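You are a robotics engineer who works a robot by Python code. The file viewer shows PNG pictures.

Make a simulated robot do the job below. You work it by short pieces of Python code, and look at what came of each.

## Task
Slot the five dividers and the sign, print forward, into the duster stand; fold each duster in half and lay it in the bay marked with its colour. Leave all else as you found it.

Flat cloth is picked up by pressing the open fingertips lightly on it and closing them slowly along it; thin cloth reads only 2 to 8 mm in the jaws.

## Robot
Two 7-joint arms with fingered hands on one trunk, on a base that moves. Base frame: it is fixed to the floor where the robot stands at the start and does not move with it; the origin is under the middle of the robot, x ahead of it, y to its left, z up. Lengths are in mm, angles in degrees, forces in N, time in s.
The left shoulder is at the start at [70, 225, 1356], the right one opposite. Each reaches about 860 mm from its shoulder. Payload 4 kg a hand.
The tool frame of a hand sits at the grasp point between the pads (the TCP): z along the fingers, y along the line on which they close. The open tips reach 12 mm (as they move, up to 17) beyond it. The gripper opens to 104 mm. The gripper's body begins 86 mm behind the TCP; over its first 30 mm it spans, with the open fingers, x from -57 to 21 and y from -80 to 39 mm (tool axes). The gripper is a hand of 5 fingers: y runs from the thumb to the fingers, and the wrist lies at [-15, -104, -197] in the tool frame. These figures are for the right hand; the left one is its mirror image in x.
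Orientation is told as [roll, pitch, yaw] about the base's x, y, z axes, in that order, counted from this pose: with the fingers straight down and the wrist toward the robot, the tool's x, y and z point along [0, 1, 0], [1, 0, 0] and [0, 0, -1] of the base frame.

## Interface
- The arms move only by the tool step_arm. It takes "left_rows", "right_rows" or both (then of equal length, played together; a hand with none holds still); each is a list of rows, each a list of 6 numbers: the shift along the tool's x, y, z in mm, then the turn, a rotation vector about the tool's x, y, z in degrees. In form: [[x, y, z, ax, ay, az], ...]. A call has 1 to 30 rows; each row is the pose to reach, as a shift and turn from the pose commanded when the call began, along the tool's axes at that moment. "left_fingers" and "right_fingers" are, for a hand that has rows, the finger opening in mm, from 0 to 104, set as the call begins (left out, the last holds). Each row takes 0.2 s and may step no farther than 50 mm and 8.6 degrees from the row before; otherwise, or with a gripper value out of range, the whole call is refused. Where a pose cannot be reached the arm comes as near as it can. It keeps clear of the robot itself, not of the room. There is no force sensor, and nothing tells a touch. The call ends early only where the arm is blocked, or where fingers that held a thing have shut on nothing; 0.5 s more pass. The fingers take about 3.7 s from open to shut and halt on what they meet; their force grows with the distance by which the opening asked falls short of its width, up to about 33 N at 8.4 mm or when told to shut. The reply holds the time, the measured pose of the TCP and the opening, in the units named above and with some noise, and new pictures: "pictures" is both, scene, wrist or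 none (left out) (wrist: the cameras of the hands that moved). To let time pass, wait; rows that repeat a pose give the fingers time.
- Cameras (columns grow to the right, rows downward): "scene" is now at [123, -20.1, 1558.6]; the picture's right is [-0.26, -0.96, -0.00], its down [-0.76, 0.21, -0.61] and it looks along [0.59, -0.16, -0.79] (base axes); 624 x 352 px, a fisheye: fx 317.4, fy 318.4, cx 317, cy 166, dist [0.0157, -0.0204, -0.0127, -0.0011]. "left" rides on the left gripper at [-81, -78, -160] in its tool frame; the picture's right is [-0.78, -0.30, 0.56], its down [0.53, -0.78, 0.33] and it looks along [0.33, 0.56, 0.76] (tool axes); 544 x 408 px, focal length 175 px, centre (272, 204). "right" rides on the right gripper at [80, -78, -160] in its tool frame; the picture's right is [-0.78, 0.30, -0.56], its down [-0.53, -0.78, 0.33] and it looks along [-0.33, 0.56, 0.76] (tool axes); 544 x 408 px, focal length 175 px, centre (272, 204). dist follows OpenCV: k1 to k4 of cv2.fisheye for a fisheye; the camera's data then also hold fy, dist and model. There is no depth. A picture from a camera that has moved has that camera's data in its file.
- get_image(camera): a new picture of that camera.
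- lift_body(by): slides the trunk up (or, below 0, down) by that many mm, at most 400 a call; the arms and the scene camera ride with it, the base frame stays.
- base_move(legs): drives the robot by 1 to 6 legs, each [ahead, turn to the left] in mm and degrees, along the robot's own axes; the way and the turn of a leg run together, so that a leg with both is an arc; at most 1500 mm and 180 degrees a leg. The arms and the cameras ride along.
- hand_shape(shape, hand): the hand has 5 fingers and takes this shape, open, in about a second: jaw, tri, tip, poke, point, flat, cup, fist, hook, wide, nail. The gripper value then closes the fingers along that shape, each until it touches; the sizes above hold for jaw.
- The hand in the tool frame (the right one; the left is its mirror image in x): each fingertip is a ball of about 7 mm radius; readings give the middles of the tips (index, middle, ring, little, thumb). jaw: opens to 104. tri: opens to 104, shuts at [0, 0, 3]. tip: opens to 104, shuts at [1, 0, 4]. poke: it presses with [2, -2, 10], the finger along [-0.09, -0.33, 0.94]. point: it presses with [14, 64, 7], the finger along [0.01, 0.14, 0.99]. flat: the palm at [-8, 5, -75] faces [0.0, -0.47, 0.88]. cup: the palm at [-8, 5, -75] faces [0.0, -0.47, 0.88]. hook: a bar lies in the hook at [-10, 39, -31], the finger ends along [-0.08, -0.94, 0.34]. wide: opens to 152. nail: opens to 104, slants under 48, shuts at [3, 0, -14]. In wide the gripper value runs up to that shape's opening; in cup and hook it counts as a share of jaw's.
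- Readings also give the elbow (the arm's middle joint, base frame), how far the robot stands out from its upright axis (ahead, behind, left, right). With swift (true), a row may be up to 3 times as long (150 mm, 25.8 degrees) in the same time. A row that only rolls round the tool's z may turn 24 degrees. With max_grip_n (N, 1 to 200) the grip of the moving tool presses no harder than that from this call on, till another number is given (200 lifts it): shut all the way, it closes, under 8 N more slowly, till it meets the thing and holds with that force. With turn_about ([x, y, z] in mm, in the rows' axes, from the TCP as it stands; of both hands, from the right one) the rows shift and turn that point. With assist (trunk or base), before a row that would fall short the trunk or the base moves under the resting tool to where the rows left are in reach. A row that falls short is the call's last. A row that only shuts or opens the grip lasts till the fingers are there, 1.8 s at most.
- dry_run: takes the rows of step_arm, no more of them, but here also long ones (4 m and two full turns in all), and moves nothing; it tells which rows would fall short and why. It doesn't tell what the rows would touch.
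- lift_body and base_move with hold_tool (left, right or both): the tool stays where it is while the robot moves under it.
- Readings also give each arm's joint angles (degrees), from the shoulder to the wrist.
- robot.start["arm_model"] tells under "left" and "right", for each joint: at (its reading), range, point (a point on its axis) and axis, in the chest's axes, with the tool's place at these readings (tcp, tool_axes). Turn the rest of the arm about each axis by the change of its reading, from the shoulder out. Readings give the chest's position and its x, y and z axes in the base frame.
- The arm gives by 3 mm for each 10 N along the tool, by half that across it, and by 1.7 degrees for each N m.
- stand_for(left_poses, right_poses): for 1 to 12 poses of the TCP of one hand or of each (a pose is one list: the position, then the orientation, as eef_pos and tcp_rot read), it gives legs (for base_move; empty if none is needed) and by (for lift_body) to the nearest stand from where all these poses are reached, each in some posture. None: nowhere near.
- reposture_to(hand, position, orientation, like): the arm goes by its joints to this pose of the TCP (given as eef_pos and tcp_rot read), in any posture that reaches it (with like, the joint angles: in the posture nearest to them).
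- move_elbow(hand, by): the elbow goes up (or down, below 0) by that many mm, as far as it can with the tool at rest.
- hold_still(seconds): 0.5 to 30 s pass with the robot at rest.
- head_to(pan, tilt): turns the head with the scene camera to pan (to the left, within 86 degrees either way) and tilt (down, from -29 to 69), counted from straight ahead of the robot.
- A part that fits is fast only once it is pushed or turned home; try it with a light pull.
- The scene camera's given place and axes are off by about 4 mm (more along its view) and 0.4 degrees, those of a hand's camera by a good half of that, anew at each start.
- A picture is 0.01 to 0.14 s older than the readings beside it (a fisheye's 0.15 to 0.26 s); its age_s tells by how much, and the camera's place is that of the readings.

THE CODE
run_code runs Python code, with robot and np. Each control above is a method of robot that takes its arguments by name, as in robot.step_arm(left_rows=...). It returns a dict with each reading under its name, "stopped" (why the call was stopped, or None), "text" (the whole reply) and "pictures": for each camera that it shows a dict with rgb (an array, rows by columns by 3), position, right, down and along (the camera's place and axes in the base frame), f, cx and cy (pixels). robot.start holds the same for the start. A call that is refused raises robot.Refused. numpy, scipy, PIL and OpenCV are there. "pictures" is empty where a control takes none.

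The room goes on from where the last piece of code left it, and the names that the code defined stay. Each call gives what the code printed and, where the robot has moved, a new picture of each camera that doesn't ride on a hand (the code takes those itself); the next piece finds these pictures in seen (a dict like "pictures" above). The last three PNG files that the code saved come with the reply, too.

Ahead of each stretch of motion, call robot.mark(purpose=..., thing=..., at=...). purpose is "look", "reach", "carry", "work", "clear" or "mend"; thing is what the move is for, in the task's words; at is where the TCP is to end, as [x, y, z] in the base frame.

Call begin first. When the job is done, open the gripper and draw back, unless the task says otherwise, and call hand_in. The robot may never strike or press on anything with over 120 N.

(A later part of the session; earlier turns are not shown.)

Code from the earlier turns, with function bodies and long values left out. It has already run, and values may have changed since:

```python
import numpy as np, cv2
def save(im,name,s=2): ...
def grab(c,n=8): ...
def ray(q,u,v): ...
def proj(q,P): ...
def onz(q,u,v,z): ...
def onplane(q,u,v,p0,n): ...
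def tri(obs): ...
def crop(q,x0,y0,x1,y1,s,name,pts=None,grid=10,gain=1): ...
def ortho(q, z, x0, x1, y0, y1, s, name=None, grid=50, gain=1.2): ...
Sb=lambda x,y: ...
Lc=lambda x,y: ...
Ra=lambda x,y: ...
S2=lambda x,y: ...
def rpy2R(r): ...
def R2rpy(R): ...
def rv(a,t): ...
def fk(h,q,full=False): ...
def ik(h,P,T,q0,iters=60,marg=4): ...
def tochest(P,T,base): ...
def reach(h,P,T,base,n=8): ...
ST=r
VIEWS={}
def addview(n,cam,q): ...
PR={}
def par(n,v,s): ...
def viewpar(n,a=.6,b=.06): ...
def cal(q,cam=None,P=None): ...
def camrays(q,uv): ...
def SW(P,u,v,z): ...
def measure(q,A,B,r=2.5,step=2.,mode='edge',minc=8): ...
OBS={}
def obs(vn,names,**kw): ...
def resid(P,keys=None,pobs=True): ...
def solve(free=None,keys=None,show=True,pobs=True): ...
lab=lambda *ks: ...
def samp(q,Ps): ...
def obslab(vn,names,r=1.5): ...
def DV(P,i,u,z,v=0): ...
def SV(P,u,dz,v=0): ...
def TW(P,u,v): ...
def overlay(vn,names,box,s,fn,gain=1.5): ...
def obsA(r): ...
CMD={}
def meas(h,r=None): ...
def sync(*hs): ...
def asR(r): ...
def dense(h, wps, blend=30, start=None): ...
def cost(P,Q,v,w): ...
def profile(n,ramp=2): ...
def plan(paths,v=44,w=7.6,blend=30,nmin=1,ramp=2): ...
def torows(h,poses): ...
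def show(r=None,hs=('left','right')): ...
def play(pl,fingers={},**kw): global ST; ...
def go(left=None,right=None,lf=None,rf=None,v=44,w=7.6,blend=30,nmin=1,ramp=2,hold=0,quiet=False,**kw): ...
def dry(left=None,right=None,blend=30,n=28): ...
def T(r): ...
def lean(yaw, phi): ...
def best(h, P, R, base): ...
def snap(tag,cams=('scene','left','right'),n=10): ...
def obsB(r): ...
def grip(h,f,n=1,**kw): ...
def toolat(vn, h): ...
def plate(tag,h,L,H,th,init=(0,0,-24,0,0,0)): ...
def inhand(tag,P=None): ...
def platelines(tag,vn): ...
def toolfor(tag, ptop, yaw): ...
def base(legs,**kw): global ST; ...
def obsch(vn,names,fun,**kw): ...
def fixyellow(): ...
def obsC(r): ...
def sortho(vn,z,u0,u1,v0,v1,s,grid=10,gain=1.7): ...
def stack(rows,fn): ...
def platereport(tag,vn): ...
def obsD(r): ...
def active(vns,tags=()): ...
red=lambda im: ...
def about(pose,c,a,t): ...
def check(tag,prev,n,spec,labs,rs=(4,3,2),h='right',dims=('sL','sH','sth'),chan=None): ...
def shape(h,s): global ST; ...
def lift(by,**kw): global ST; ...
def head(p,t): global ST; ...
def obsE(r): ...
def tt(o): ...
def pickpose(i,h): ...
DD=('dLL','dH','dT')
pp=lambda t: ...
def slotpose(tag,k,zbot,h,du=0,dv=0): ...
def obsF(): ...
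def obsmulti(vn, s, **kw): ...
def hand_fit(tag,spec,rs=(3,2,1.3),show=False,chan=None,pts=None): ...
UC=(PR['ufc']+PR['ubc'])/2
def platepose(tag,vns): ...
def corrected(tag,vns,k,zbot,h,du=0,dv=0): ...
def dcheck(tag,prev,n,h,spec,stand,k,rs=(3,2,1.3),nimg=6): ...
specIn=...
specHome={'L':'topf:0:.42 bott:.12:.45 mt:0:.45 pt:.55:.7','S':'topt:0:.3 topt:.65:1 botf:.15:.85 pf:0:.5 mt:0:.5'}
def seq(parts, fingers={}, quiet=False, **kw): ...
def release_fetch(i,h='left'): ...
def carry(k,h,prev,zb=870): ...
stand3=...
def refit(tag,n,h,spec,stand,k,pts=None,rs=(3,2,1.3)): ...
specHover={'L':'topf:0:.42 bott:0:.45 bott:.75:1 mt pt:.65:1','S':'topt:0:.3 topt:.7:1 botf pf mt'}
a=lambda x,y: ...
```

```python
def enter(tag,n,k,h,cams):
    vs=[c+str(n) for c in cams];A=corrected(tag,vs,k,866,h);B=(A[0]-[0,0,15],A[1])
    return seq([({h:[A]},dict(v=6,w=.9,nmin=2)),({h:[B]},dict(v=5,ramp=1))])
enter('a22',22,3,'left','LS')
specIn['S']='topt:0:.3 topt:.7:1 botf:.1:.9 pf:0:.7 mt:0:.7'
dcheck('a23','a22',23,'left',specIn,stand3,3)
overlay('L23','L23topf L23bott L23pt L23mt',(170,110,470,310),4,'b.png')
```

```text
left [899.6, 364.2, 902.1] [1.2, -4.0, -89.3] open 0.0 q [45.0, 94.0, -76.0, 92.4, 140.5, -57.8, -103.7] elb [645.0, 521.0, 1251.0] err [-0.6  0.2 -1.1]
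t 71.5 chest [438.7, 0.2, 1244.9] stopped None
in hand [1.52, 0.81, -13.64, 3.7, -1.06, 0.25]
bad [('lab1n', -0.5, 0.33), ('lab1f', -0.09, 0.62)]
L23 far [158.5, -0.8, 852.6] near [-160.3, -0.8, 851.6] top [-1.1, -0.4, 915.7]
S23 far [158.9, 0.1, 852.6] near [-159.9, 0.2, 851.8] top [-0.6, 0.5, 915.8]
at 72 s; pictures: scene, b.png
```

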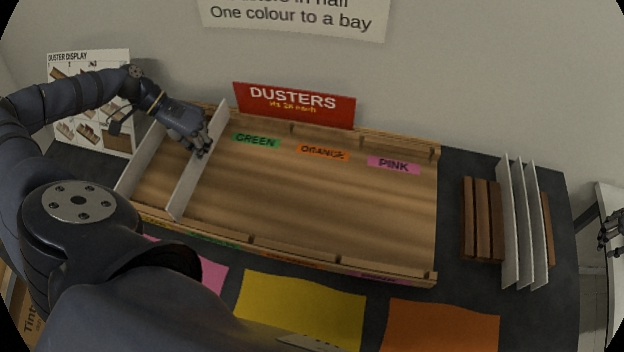

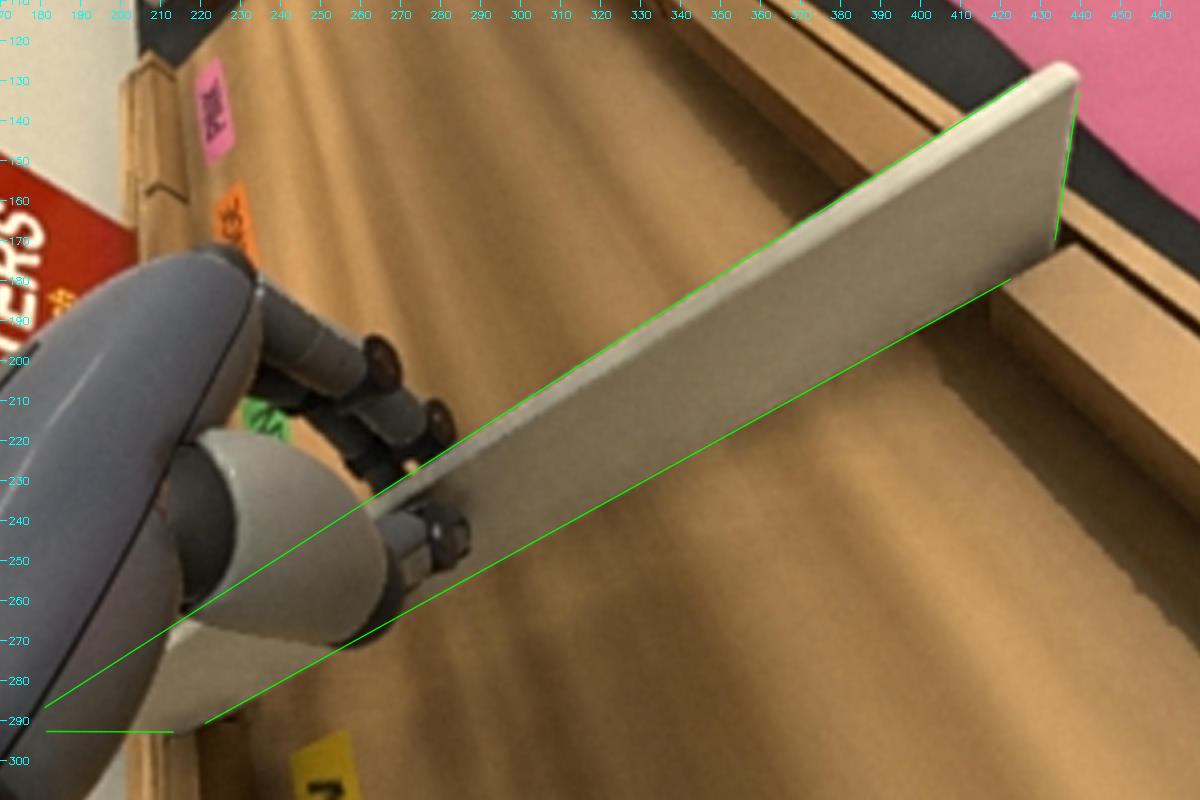

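```python
def home(h):
    A=CMD[h];robot.mark(purpose='work',thing='divider',at=list(A[0]-[0,0,19]));return go(**{h:[(A[0]-[0,0,22],A[1])]},v=7)
home('left')
specHome['S']='topt:0:.3 topt:.7:1 botf:.15:.85 pf:0:.5 mt:0:.5'
dcheck('a24','a23',24,'left',specHome,stand3,3)
obs('S24','d2t d3t d4t',r=2,mode='bright');print({k[1]:round(float(v.mean()),2) for k,v in resid(PR,[('S24',f'd{i}t') for i in(2,3,4)]).items()})
def pickpose(i,h):
    c=DV(PR,i,0,885.3 if h=='left' else 882);return c+[0,1.8 if h=='left' else 0,0],rpy2R((0,0,PR[f'd{i}a']+(-90 if h=='left' else 90)))
p0,R0_=CMD['left'];p,R=pickpose(2,'left')
dry(left=[(p0+[0,0,62],R0_),(p+[0,0,62],R),(p,R)])
```

```text
left [900.2, 363.7, 882.9] [1.4, -4.1, -89.3] open 0.0 q [43.7, 92.1, -77.2, 90.5, 141.4, -56.2, -106.1] elb [652.0, 519.0, 1243.0] err [ 0.  -0.3  1.7]
t 73.0 chest [438.1, -0.3, 1245.0] stopped None
in hand [1.6, -0.19, -13.83, 3.54, -1.24, -0.41]
bad [('fc3', -0.4, 0.62), ('L24pt', 0.58, 0.47)]
L24 far [159.2, 1.3, 833.6] near [-159.6, -2.0, 832.9] top [-0.4, 0.3, 896.8]
S24 far [159.5, 2.2, 833.5] near [-159.2, -1.4, 832.8] top [-0.0, 1.0, 896.7]
{'d2t': -0.08, 'd3t': 0.19, 'd4t': 0.1}
21 rows: every row is in reach
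left fingertips at the last pose, as now bent (base frame): [[904.0, -356.0, 880.0], [920.0, -356.0, 880.0], [937.0, -346.0, 949.0], [949.0, -344.0, 955.0], [911.0, -342.0, 882.0]]
at 73 s; pictures: scene
```

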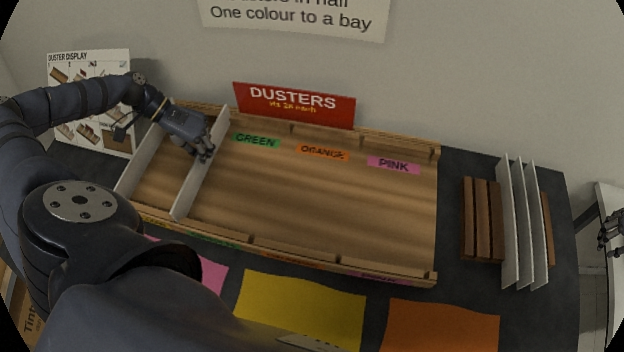

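```python
def release_fetch(i,h='left',op=14):
    robot.mark(purpose='clear',thing='divider',at=list(CMD[h][0]+[0,0,60]))
    grip(h,op)
    p0,R0_=CMD[h];p,R=pickpose(i,h)
    robot.mark(purpose='reach',thing='divider',at=list(p))
    return seq([({h:[(p0+[0,0,62],R0_),(p+[0,0,62],R),(p+[0,0,28],R)]},dict(blend=25)),({h:[(p,R)]},dict(v=12,ramp=1))])
release_fetch(2);print(ST['left_fingertips'])
snap(25,('left',),3);overlay('L25','d2tl d2tr d3tl d3tr d2nl d3nl',(150,60,480,320),3.5,'a.png')
```

```text
left [911.7, -350.1, 884.1] [-0.1, -0.1, -89.6] open 15.0 q [67.8, -11.0, -84.5, 49.4, 79.0, -47.6, -19.7] elb [829.0, 47.0, 1126.0] err [-0.5 -0.3 -1.2]
t 80.0 chest [438.6, -0.4, 1245.2] stopped None
[[-8.8, 13.9, 3.0], [9.3, 14.3, 4.0], [25.3, -7.1, -55.5], [37.3, -7.4, -62.5], [-0.9, -14.7, 2.5]]
at 80 s; pictures: scene, a.png
```

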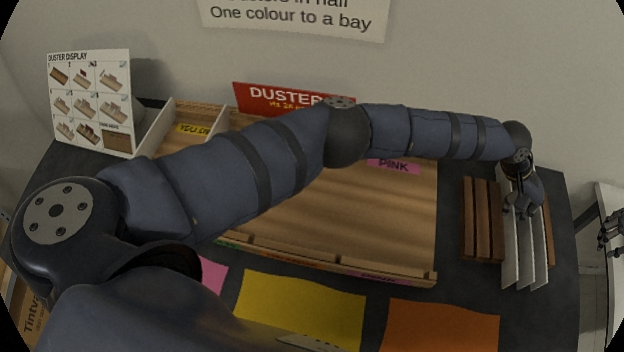

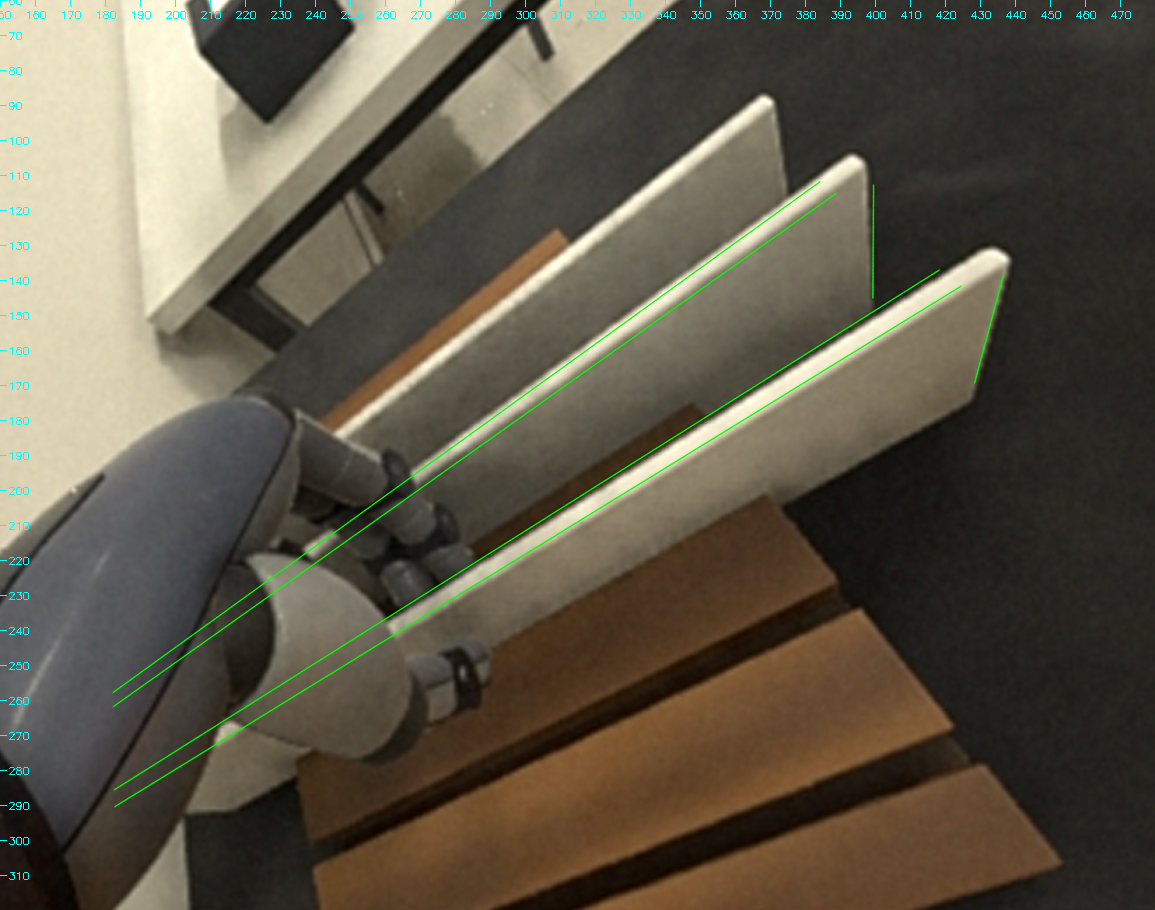

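```python
plate('nom','left',*DD,(1.2,0.6,-10.5,3.5,0,0.9))
carry(2,'left','nom',zb=878)
snap(26,('left','scene'),6);plate('a26','left',*DD,pp('nom'))
for v in('L26','S26'):platelines('a26',v)
overlay('L26','L26topf L26bott L26pt L26mt',(120,40,544,340),3.5,'a.png')
overlay('S26','S26topt S26botf S26pf S26mt',(180,60,380,260),5,'c.png')
```

```text
[[-8.5, 6.4, 3.4], [9.1, 5.7, 3.7], [24.8, -6.8, -59.2], [35.9, -7.1, -65.7], [-0.1, -7.9, 1.1]]
left [901.6, 188.8, 931.1] [0.0, -3.3, -88.8] open 0.0 q [58.2, 82.9, -78.7, 112.9, 115.1, -47.5, -62.4] elb [694.0, 502.0, 1217.0] err [-0.3  0.3 -0.9]
t 85.8 chest [438.5, 0.1, 1245.5] stopped None
at 86 s; pictures: scene, a.png, c.png
```

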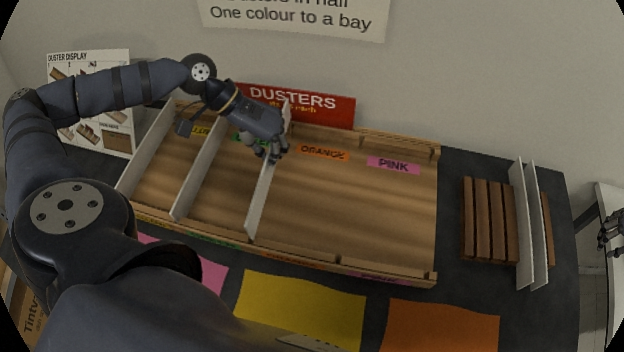

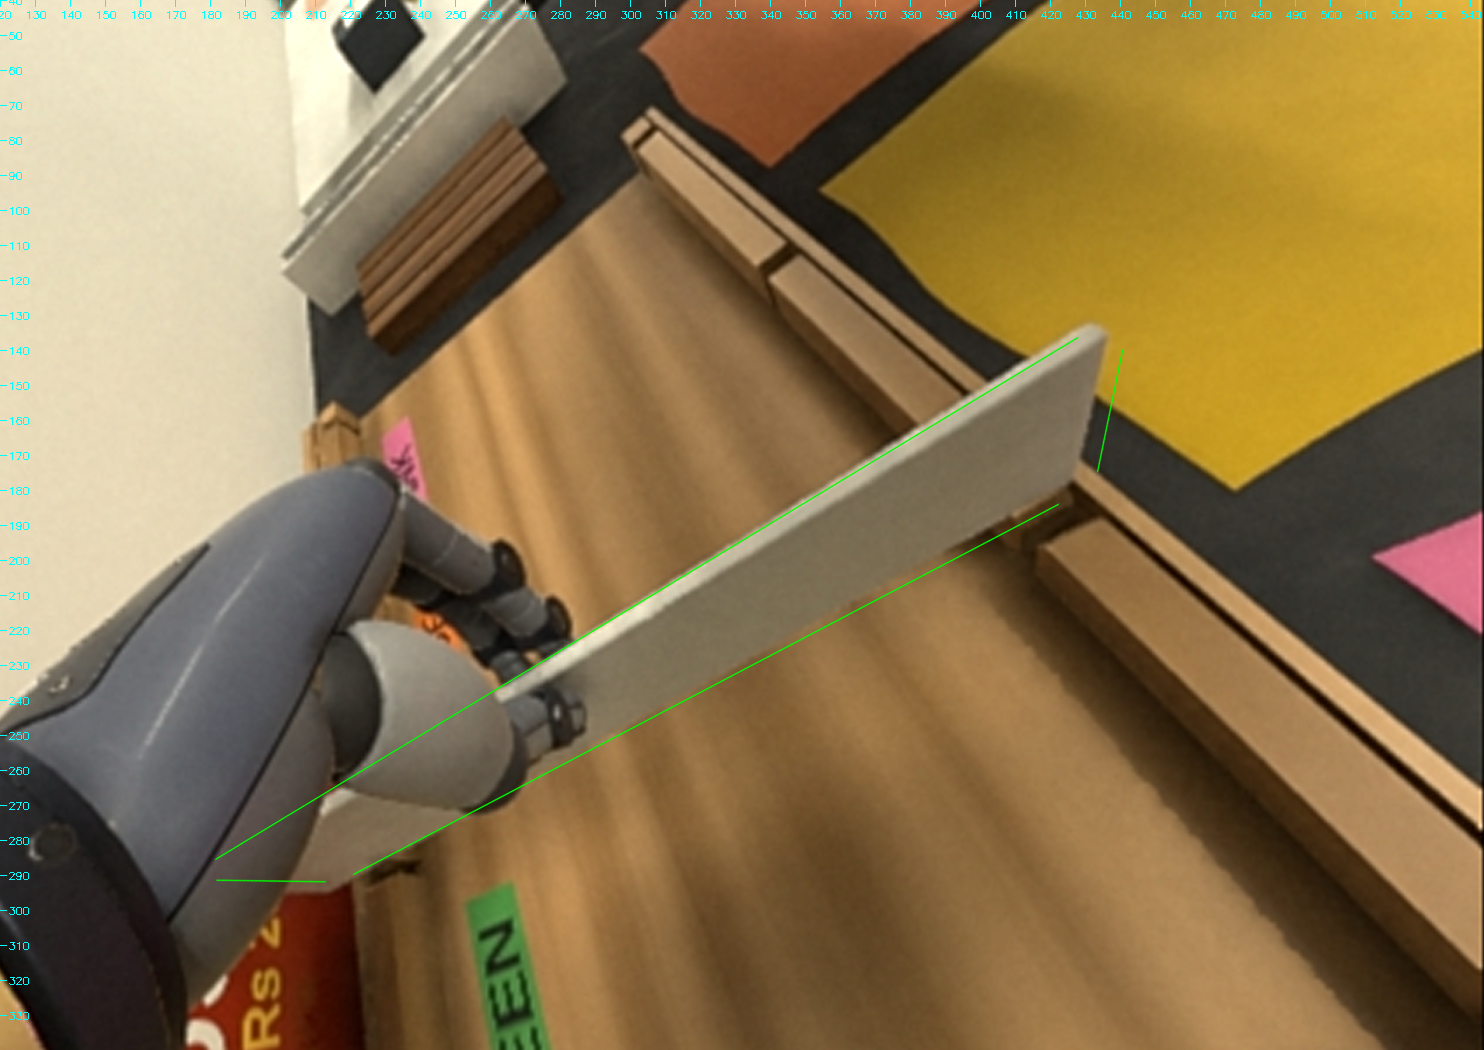

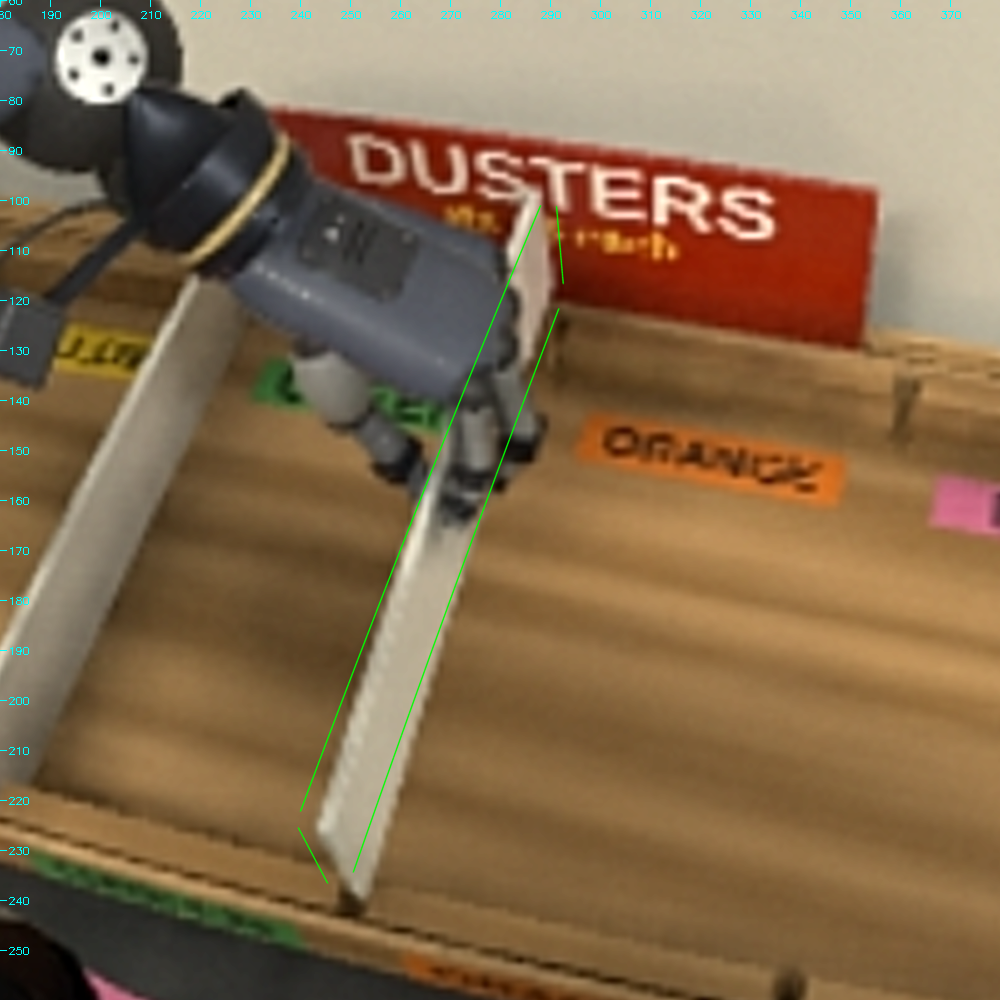

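```python
stand2={'L':('fo0 fo1:0:.6 fi0 fi1:0:.5 sf1l sf0l sf2l fo2:.1:.6 fi2:0:.5 sideR','fc0 fc1:0:.6 fc2:0:.6','lab2r lab2n:0:.3 lab2f:0:.3'),'S':('sideR sf1l sf1r sf0r','fc0 fc1 fc2:.1:.8',lab(0,1))}
sp2={'L':specHover['L'],'S':'topt:0:.38 botf:0:.35 botf:.85:1 pf mt'}
a=lambda x,y:(120+x/3.5,40+y/3.5);b=lambda x,y:(180+x/5,60+y/5)
refit('a26',26,'left',sp2,stand2,2,pts=[('L26',(-1,0,0),a(1096,326)),('L26',(-1,-1,1),a(1073,482)),('L26',(1,-1,1),a(330,892)),('S26',(-1,0,0),b(325,832)),('S26',(1,0,0),b(537,187)),('S26',(-1,1,1),b(367,903))])
overlay('L26','L26topf L26bott L26pt L26mt',(170,110,470,310),4,'a.png')
overlay('S26','S26topt S26botf S26pf S26mt',(220,80,320,250),6,'c.png')
```

```text
in hand [-1.05, 0.5, -10.42, 2.45, 2.27, -1.09]
bad [('lab1n', -0.49, 0.35), ('lab1f', 0.17, 0.52)] n [('L26topf', 40), ('L26bott', 58), ('L26mt', 17), ('L26pt', 5), ('S26topt', 29), ('S26botf', 31), ('S26pf', 7)]
L26 far [158.4, 3.8, 883.5] near [-160.0, -6.3, 871.3] top [-3.2, -0.3, 940.9]
S26 far [159.2, 4.5, 884.2] near [-159.2, -5.8, 871.8] top [-2.5, 0.2, 941.5]
at 86 s; pictures: a.png, c.png
```

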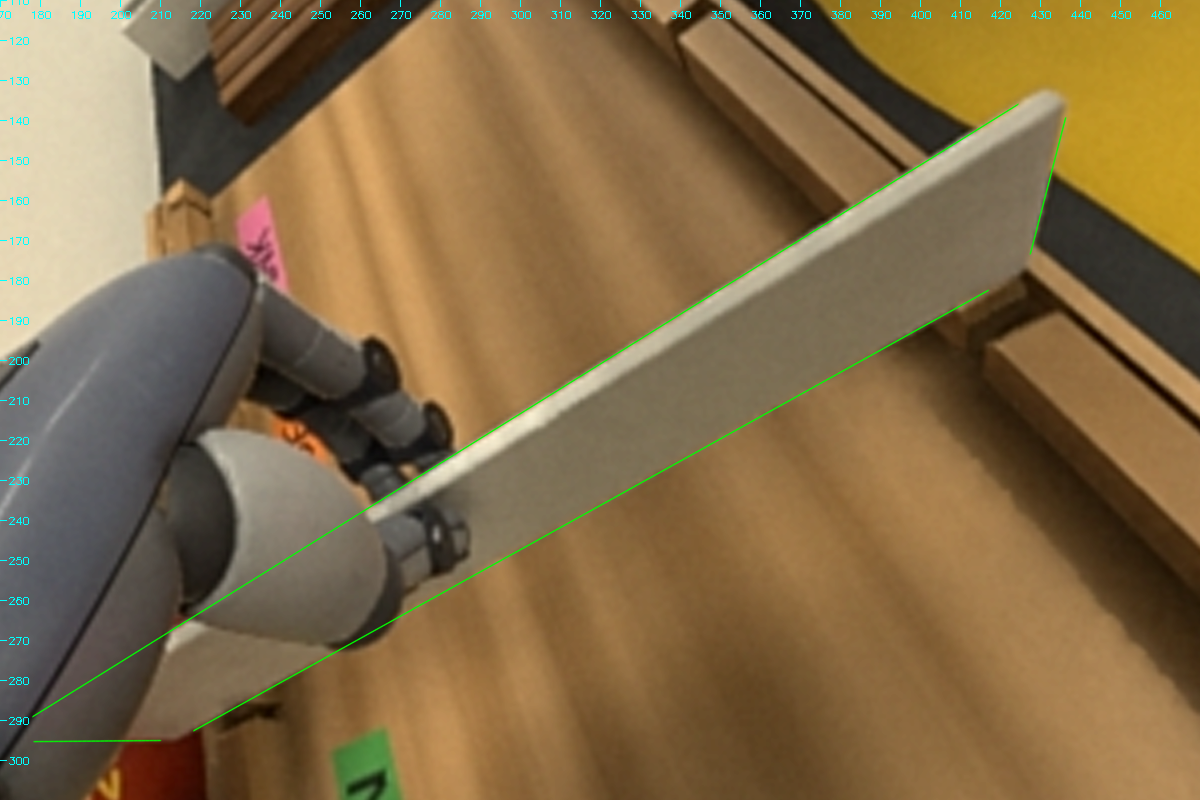

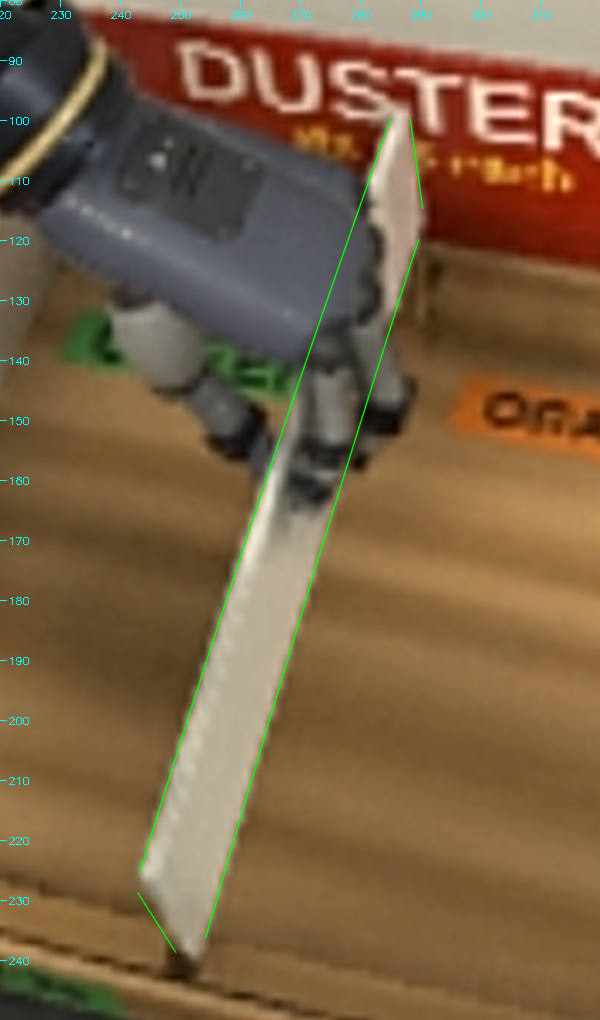

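```python
enter('a26',26,2,'left','LS')
sp2i={'L':specIn['L'],'S':'topt:0:.38 botf:.1:.35 pf:0:.7 mt:0:.7'}
dcheck('a27','a26',27,'left',sp2i,stand2,2)
overlay('L27','L27topf L27bott L27pt L27mt',(170,110,470,310),4,'b.png')
```

```text
left [902.5, 188.3, 904.8] [-2.1, -2.5, -90.6] open 0.0 q [56.2, 79.4, -79.5, 108.6, 115.4, -48.7, -65.1] elb [708.0, 494.0, 1204.0] err [-1.9 -0.3 -0.5]
t 88.1 chest [437.9, -0.0, 1245.5] stopped None
in hand [0.92, -0.26, -11.78, 1.67, 3.93, -0.57]
bad [('lab1n', -0.49, 0.32), ('lab1f', -0.05, 0.55)]
L27 far [161.4, -2.7, 857.6] near [-157.2, -0.1, 847.4] top [0.1, -0.5, 916.0]
S27 far [162.1, -2.0, 858.0] near [-156.5, 0.9, 847.9] top [0.8, 0.4, 916.5]
at 88 s; pictures: scene, b.png
```

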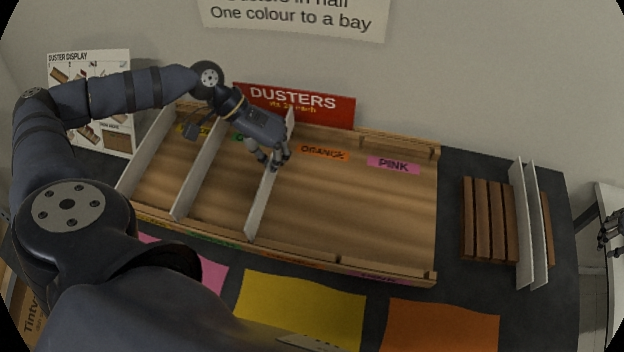

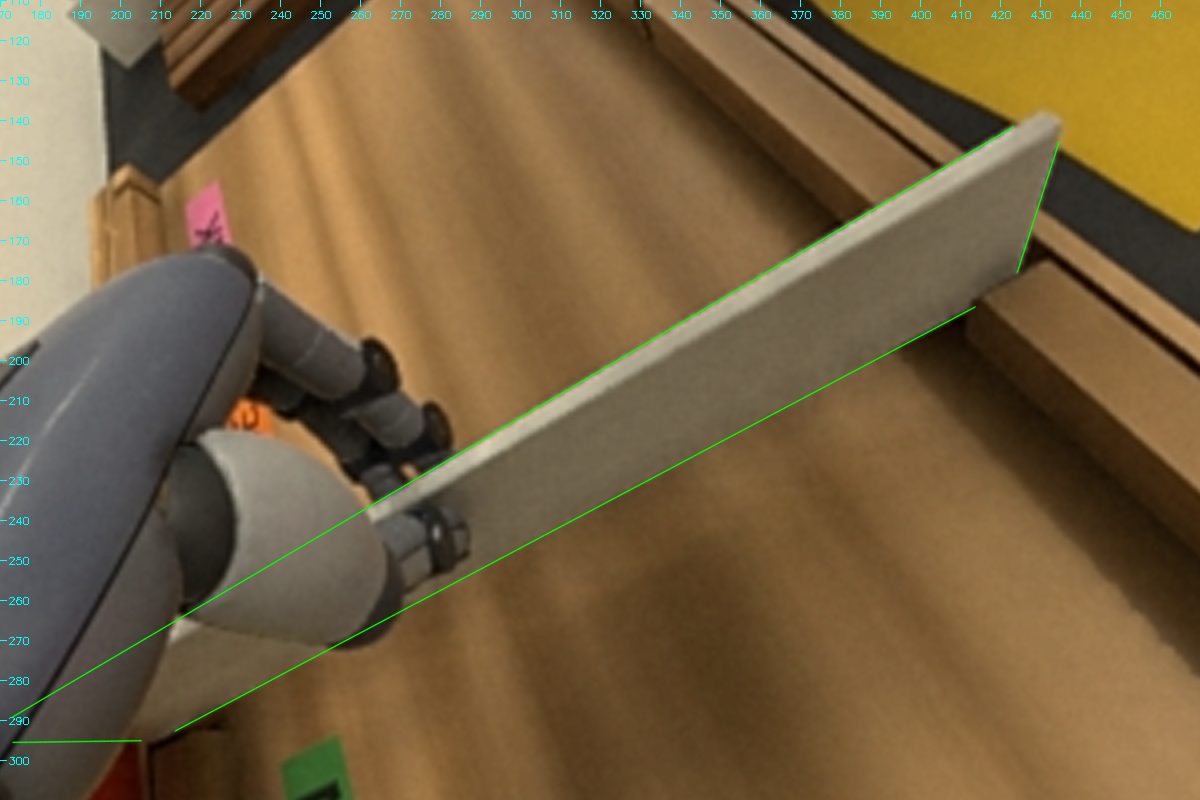

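```python
robot.mark(purpose='mend',thing='divider',at=[901,188,902])
pm,Rm=meas('left');keep=CMD['left'];CMD['left']=(pm+[0.3,0,1.0],Rm)
base_=CMD['left'];B=corrected('a27',['L27','S27'],2,849,'left',du=-0.6,dv=0.2);CMD['left']=keep
o,Q=platepose('a27',['L27','S27']);nearc=o-Q[:,0]*159
A=about(base_,nearc,[0,0,1],0.4);A=(A[0]+[-2.8,0,1.0],A[1])
print(A[0],B[0],R2rpy(B[1]))
seq([({'left':[A]},dict(v=3,w=.7,nmin=2)),({'left':[B]},dict(v=3,w=.7,nmin=3))])
dcheck('a28','a27',28,'left',sp2i,stand2,2)
overlay('L28','L28topf L28bott L28pt L28mt',(170,110,470,310),4,'b.png')
```

```text
[899.9919225  189.39061421 906.8       ] [901.42305167 188.6966317  902.1233155 ] [ -3.93274748  -1.70620611 -90.02498982]
left [901.5, 188.6, 901.6] [-3.9, -1.8, -90.0] open 0.0 q [56.2, 78.6, -79.5, 107.9, 115.2, -50.0, -63.5] elb [711.0, 493.0, 1202.0] err [ 0.1 -0.1 -0.5]
t 89.8 chest [439.0, 0.1, 1245.5] stopped None
in hand [1.52, 0.51, -10.4, 2.58, 0.86, -0.34]
bad [('sf1l', 0.89, 0.23), ('lab1n', -0.51, 0.33), ('lab1f', 0.06, 0.56)]
L28 far [155.6, -0.2, 839.4] near [-162.7, 1.5, 856.5] top [-0.1, -0.2, 911.4]
S28 far [156.5, -0.2, 840.0] near [-161.8, 1.4, 856.9] top [0.7, -0.3, 911.9]
at 90 s; pictures: scene, b.png
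```

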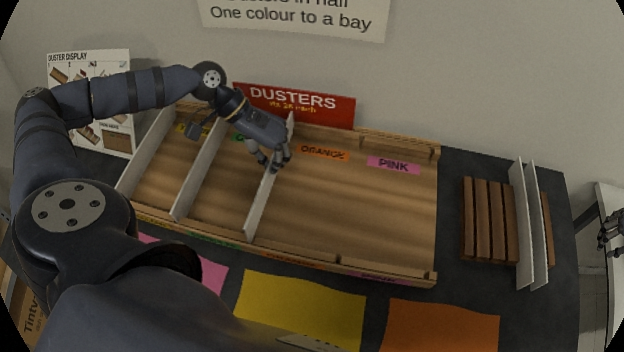

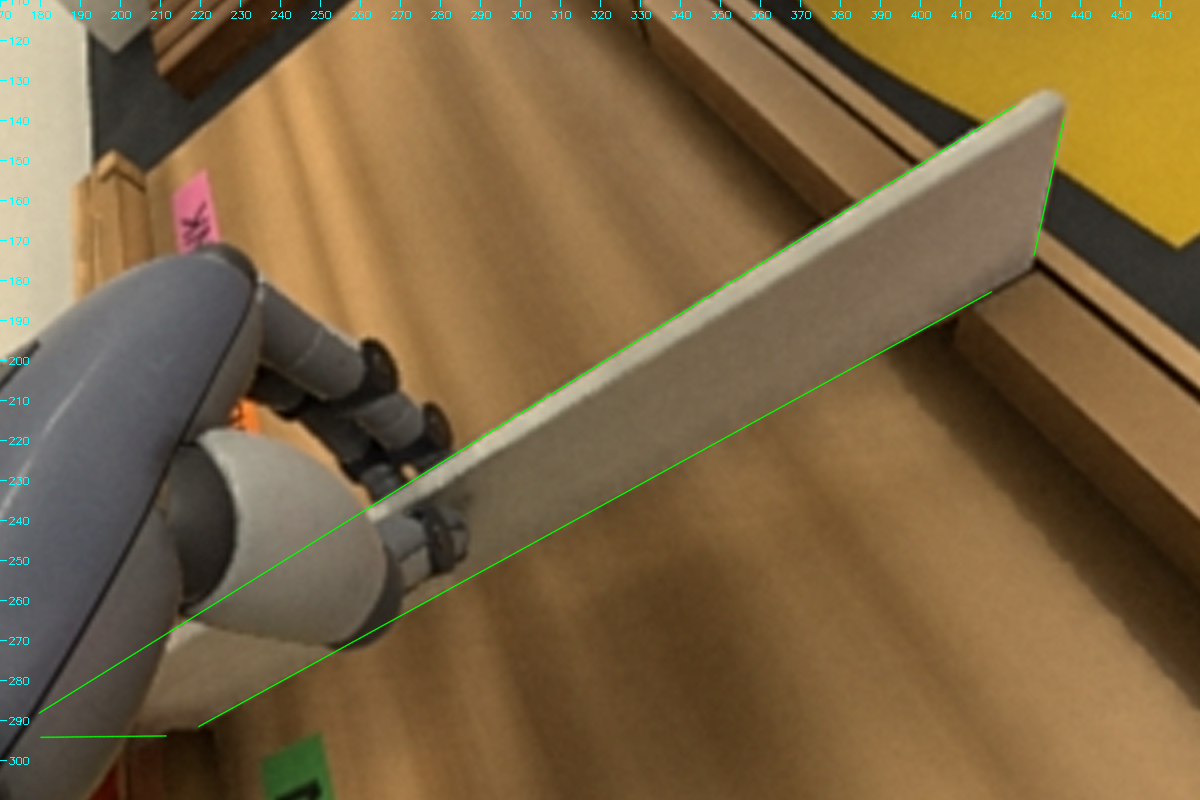

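```python
o,Q=platepose('a28',['L28','S28']);farc=o+Q[:,0]*159
A=about(CMD['left'],farc,[0,0,1],0.25);A=(A[0]+[2.0,0,0.5],A[1])
B=about(A,farc+[2,0,0],[0,1,0],-1.9);print(A[0],B[0],R2rpy(B[1]))
seq([({'left':[A]},dict(v=3,w=.7,nmin=2)),({'left':[B]},dict(v=3,w=.7,nmin=3))])
dcheck('a29','a28',29,'left',sp2i,stand2,2)
overlay('L29','L29topf L29bott L29pt L29mt',(170,110,470,310),4,'b.png')
```

```text
[903.42976586 188.01036888 902.6233155 ] [901.43005229 188.01036888 897.37420013] [ -2.03191262  -1.71272803 -89.83169958]
left [901.4, 187.9, 896.4] [-2.2, -1.5, -90.0] open 0.0 q [55.6, 78.9, -79.8, 108.9, 113.2, -47.8, -63.3] elb [710.0, 493.0, 1202.0] err [-0.  -0.1 -1. ]
t 91.4 chest [438.7, 0.1, 1245.5] stopped None
in hand [1.58, -0.11, -11.31, 2.26, 1.2, -0.52]
bad [('sf1l', 0.79, 0.15), ('lab1n', -0.53, 0.32), ('lab1f', 0.08, 0.55)]
L29 far [157.8, -0.4, 840.6] near [-160.9, -0.2, 846.3] top [-0.4, -1.2, 907.0]
S29 far [158.6, 0.4, 841.3] near [-160.1, 0.6, 846.9] top [0.4, -0.4, 907.6]
at 91 s; pictures: scene, b.png
```

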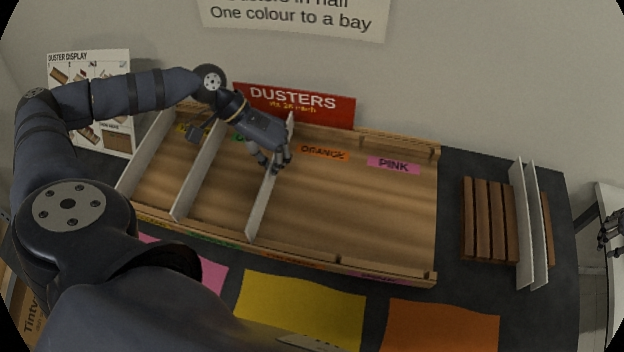

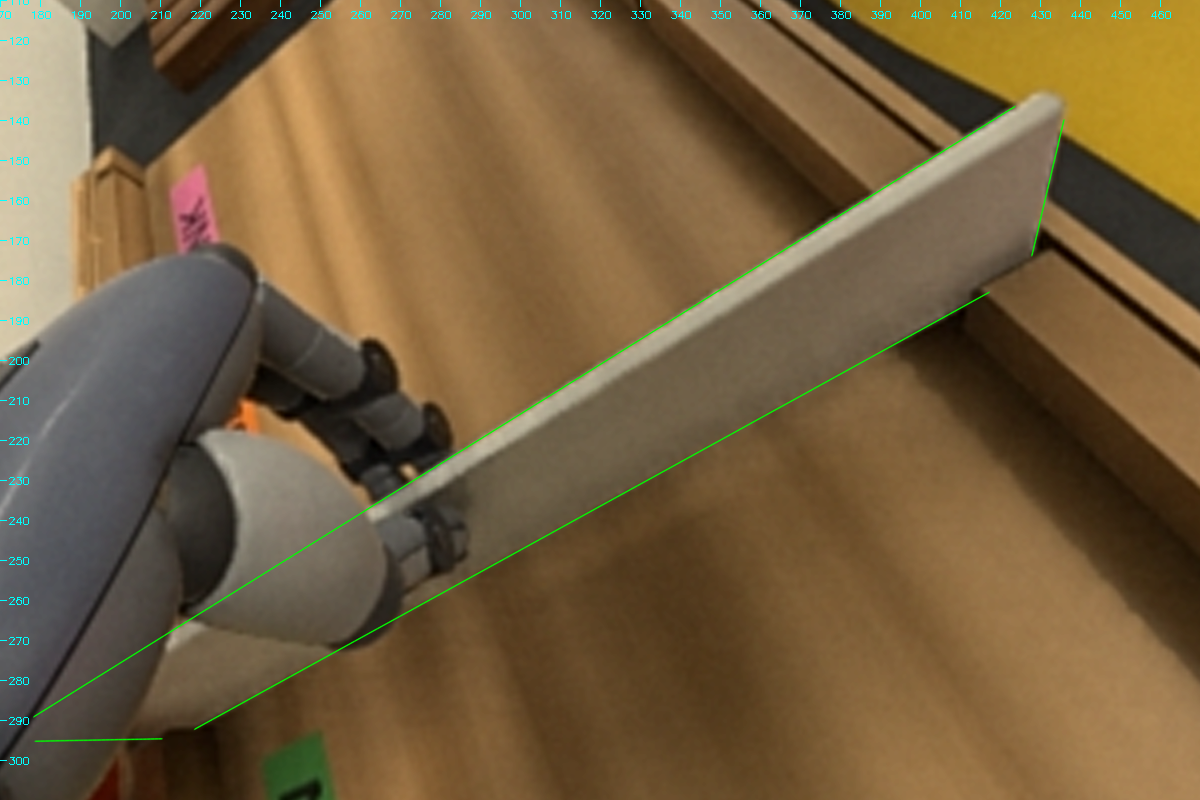

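```python
robot.mark(purpose='work',thing='divider',at=[901.5,188.5,886])
o,Q=platepose('a29',['L29','S29']);farc=o+Q[:,0]*159
A=about(CMD['left'],farc,[0,1,0],-0.9);A=(A[0]+[0.9,0.3,-11.5],A[1])
go(left=[A],v=5,w=.7)
dcheck('a30','a29',30,'left',{'L':specHome['L'],'S':'topt:0:.38 botf:.12:.35 pf:0:.5 mt:0:.5'},stand2,2)
obs('S30','d3t d4t',r=2,mode='bright');print({k[1]:(round(float(v.mean()),2),round(float(v[-5:].mean()-v[:5].mean()),2)) for k,v in resid(PR,[('S30',f'd{i}t') for i in(3,4)]).items()})
```

```text
left [901.4, 187.7, 884.6] [-1.0, -1.8, -90.1] open 0.0 q [54.0, 78.5, -80.2, 108.4, 113.0, -45.4, -65.2] elb [710.0, 493.0, 1198.0] err [-0.1 -0.6  1.2]
t 92.7 chest [438.2, -0.1, 1245.6] stopped None
in hand [1.24, 0.13, -11.44, 2.44, 1.42, -0.69]
bad [('lab1n', -0.52, 0.31), ('lab1f', 0.02, 0.59)]
L30 far [158.7, -0.7, 832.9] near [-160.1, -1.3, 831.0] top [-1.1, -1.7, 895.5]
S30 far [159.6, 0.1, 833.6] near [-159.1, -0.2, 831.3] top [-0.2, -0.8, 896.0]
{'d3t': (0.1, 0.22), 'd4t': (0.03, 0.06)}
at 93 s; pictures: scene
```

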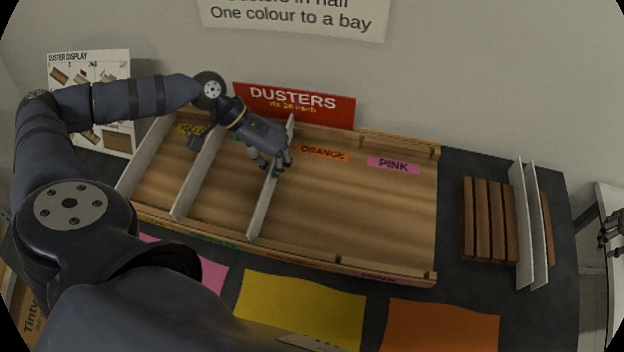

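```python
robot.mark(purpose='clear',thing='divider',at=[880,250,1000])
grip('left',16)
p,R=pickpose(3,'right')
robot.mark(purpose='reach',thing='divider',at=list(p))
shape('right','tri')
pl,Rl=CMD['left']
go(left=[(pl+[0,0,55],Rl),((880,250,1000),(0,0,-65))],right=[(p+[0,0,70],R),(p+[0,0,35],R)],rf=16,nmin=13,blend=20)
print(ST['right_fingertips'])
snap(31,('right','left'),5)
overlay('R31','d3tl d3tr d4tl d4tr d3nr d4nr d3fr',(40,60,400,340),4,'a.png')
save(VIEWS['L31']['rgb'],'b.png',2)
```

```text
right tri 97.6 [[9.3, 58.4, 2.9], [-8.8, 58.1, 3.8], [-24.9, -7.4, -50.0], [-35.7, -8.6, -58.0], [-0.5, -58.3, 2.1]] None
left [879.4, 249.8, 999.2] [-0.1, 0.0, -65.0] open 16.9 q [63.6, 101.5, -76.9, 125.8, 108.3, -44.5, -36.6] elb [605.0, 528.0, 1270.0] err [-0.6 -0.2 -0.8]
right [912.3, -390.4, 916.0] [0.3, 0.1, 90.6] open 14.6 q [54.6, 39.0, -47.5, 65.5, 95.1, -93.4, -87.3] elb [619.0, -481.0, 1102.0] err [-0.1  1.  -1. ]
t 98.1 chest [438.6, 0.2, 1244.8] stopped None
[[8.8, 15.3, 3.1], [-9.4, 15.2, 4.1], [-24.9, -6.3, -55.1], [-36.4, -7.7, -61.9], [0.2, -15.8, 2.7]]
at 98 s; pictures: scene, a.png, b.png
```

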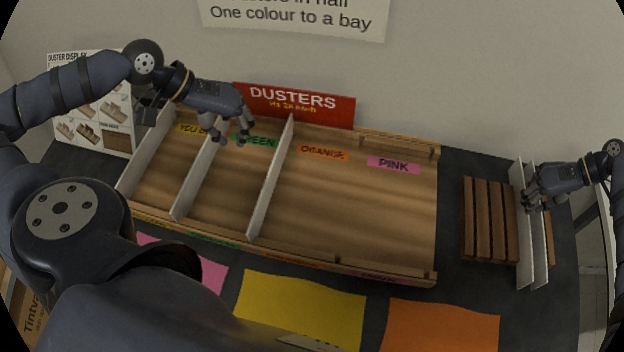

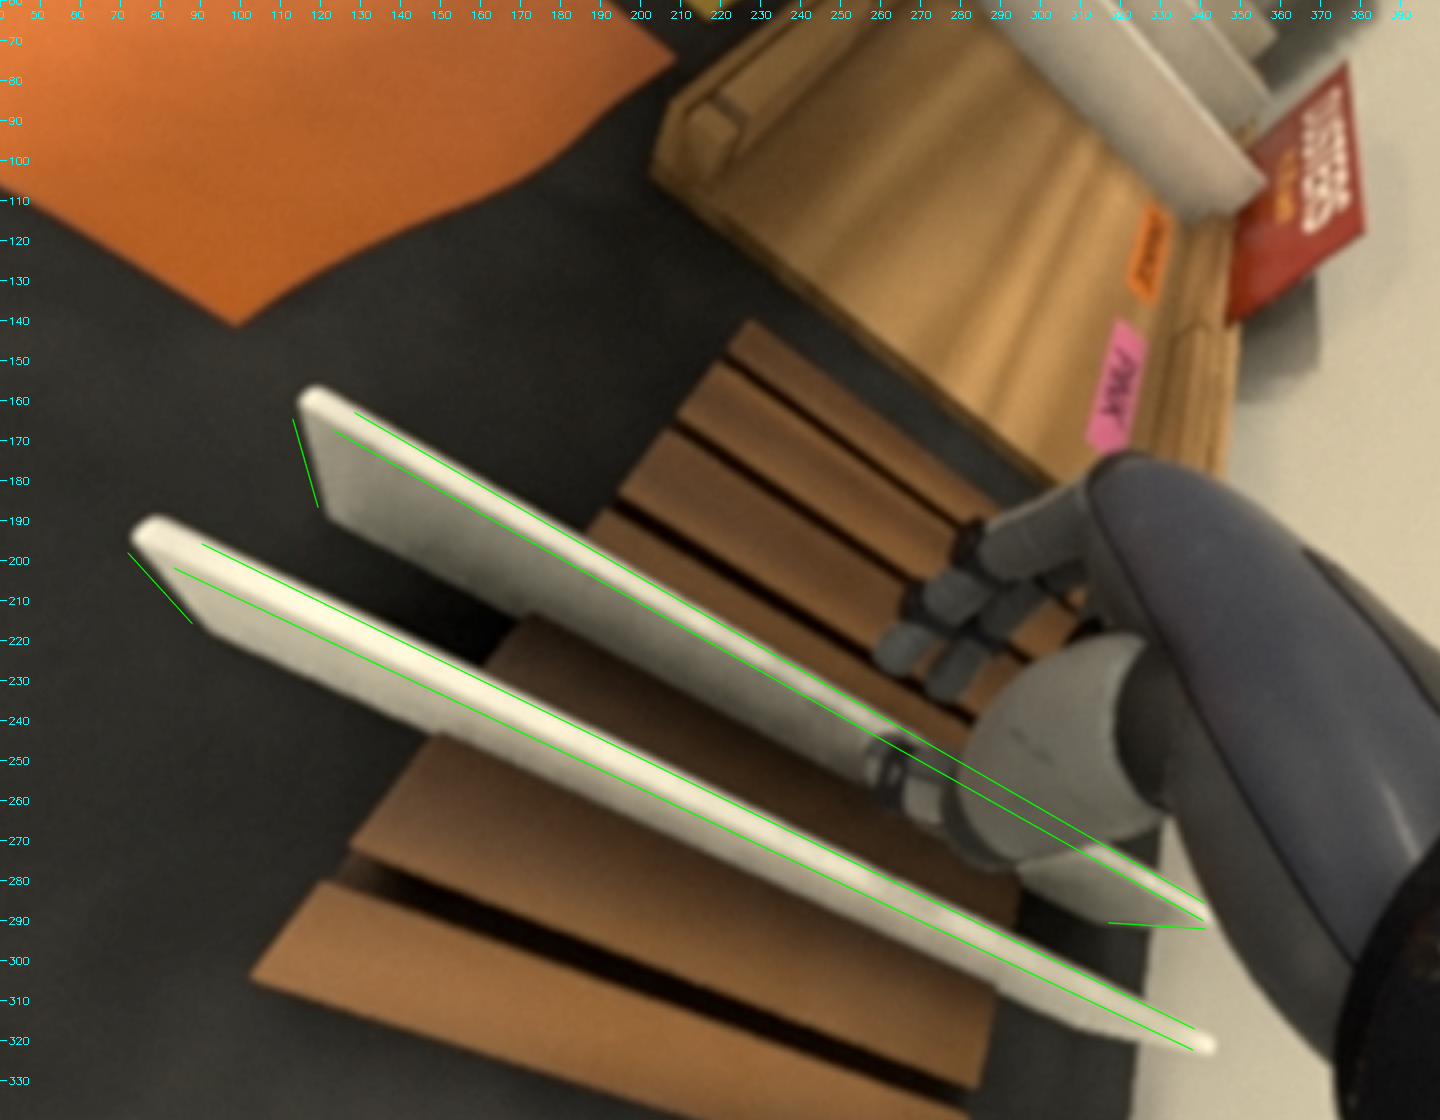

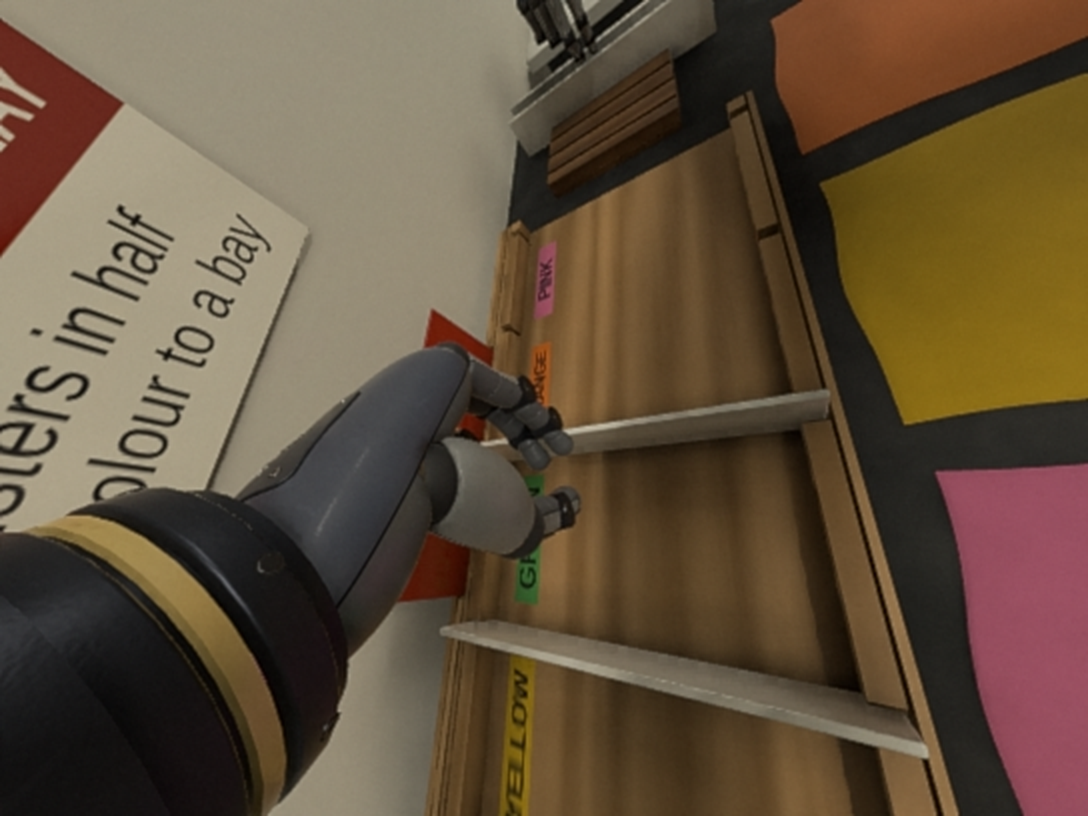

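```python
p,R=pickpose(3,'right');p=p+[0.6,-0.7,0]
go(right=[(p,R)],v=14)
plate('nomr','right',*DD,(0,0.5,-13.5,3.5,0,0))
carry(1,'right','nomr',zb=878)
snap(32,n=6);plate('a32','right',*DD,pp('nomr'))
for v in('L32','S32','R32'):platelines('a32',v)
overlay('R32','R32topf R32bott R32pt R32mt',(40,60,400,340),4,'a.png')
overlay('L32','L32topt L32botf L32pf L32mf',(220,50,420,220),6,'b.png')
overlay('S32','S32topt S32botf S32pt S32mt',(280,90,440,290),5,'c.png')
```

```text
right [912.5, -391.6, 880.7] [0.3, 0.1, 90.6] open 14.6 q [52.4, 37.4, -47.9, 61.8, 93.6, -91.0, -91.2] elb [620.0, -473.0, 1090.0] err [-0.5  0.5 -1.3]
t 99.6 chest [438.7, 0.2, 1244.8] stopped None
[[9.1, 7.1, 5.2], [-9.8, 6.8, 3.1], [-24.6, -6.7, -61.2], [-36.2, -7.6, -67.0], [0.0, -7.1, 2.9]]
right [903.7, 13.9, 928.5] [-0.1, -3.5, 90.6] open 0.0 q [52.9, 6.1, -61.9, 83.8, 76.2, -74.1, -42.7] elb [706.0, -319.0, 1054.0] err [-1.   0.2 -0.5]
t 105.5 chest [438.8, 0.4, 1245.3] stopped None
at 106 s; pictures: scene, a.png, b.png, c.png
```

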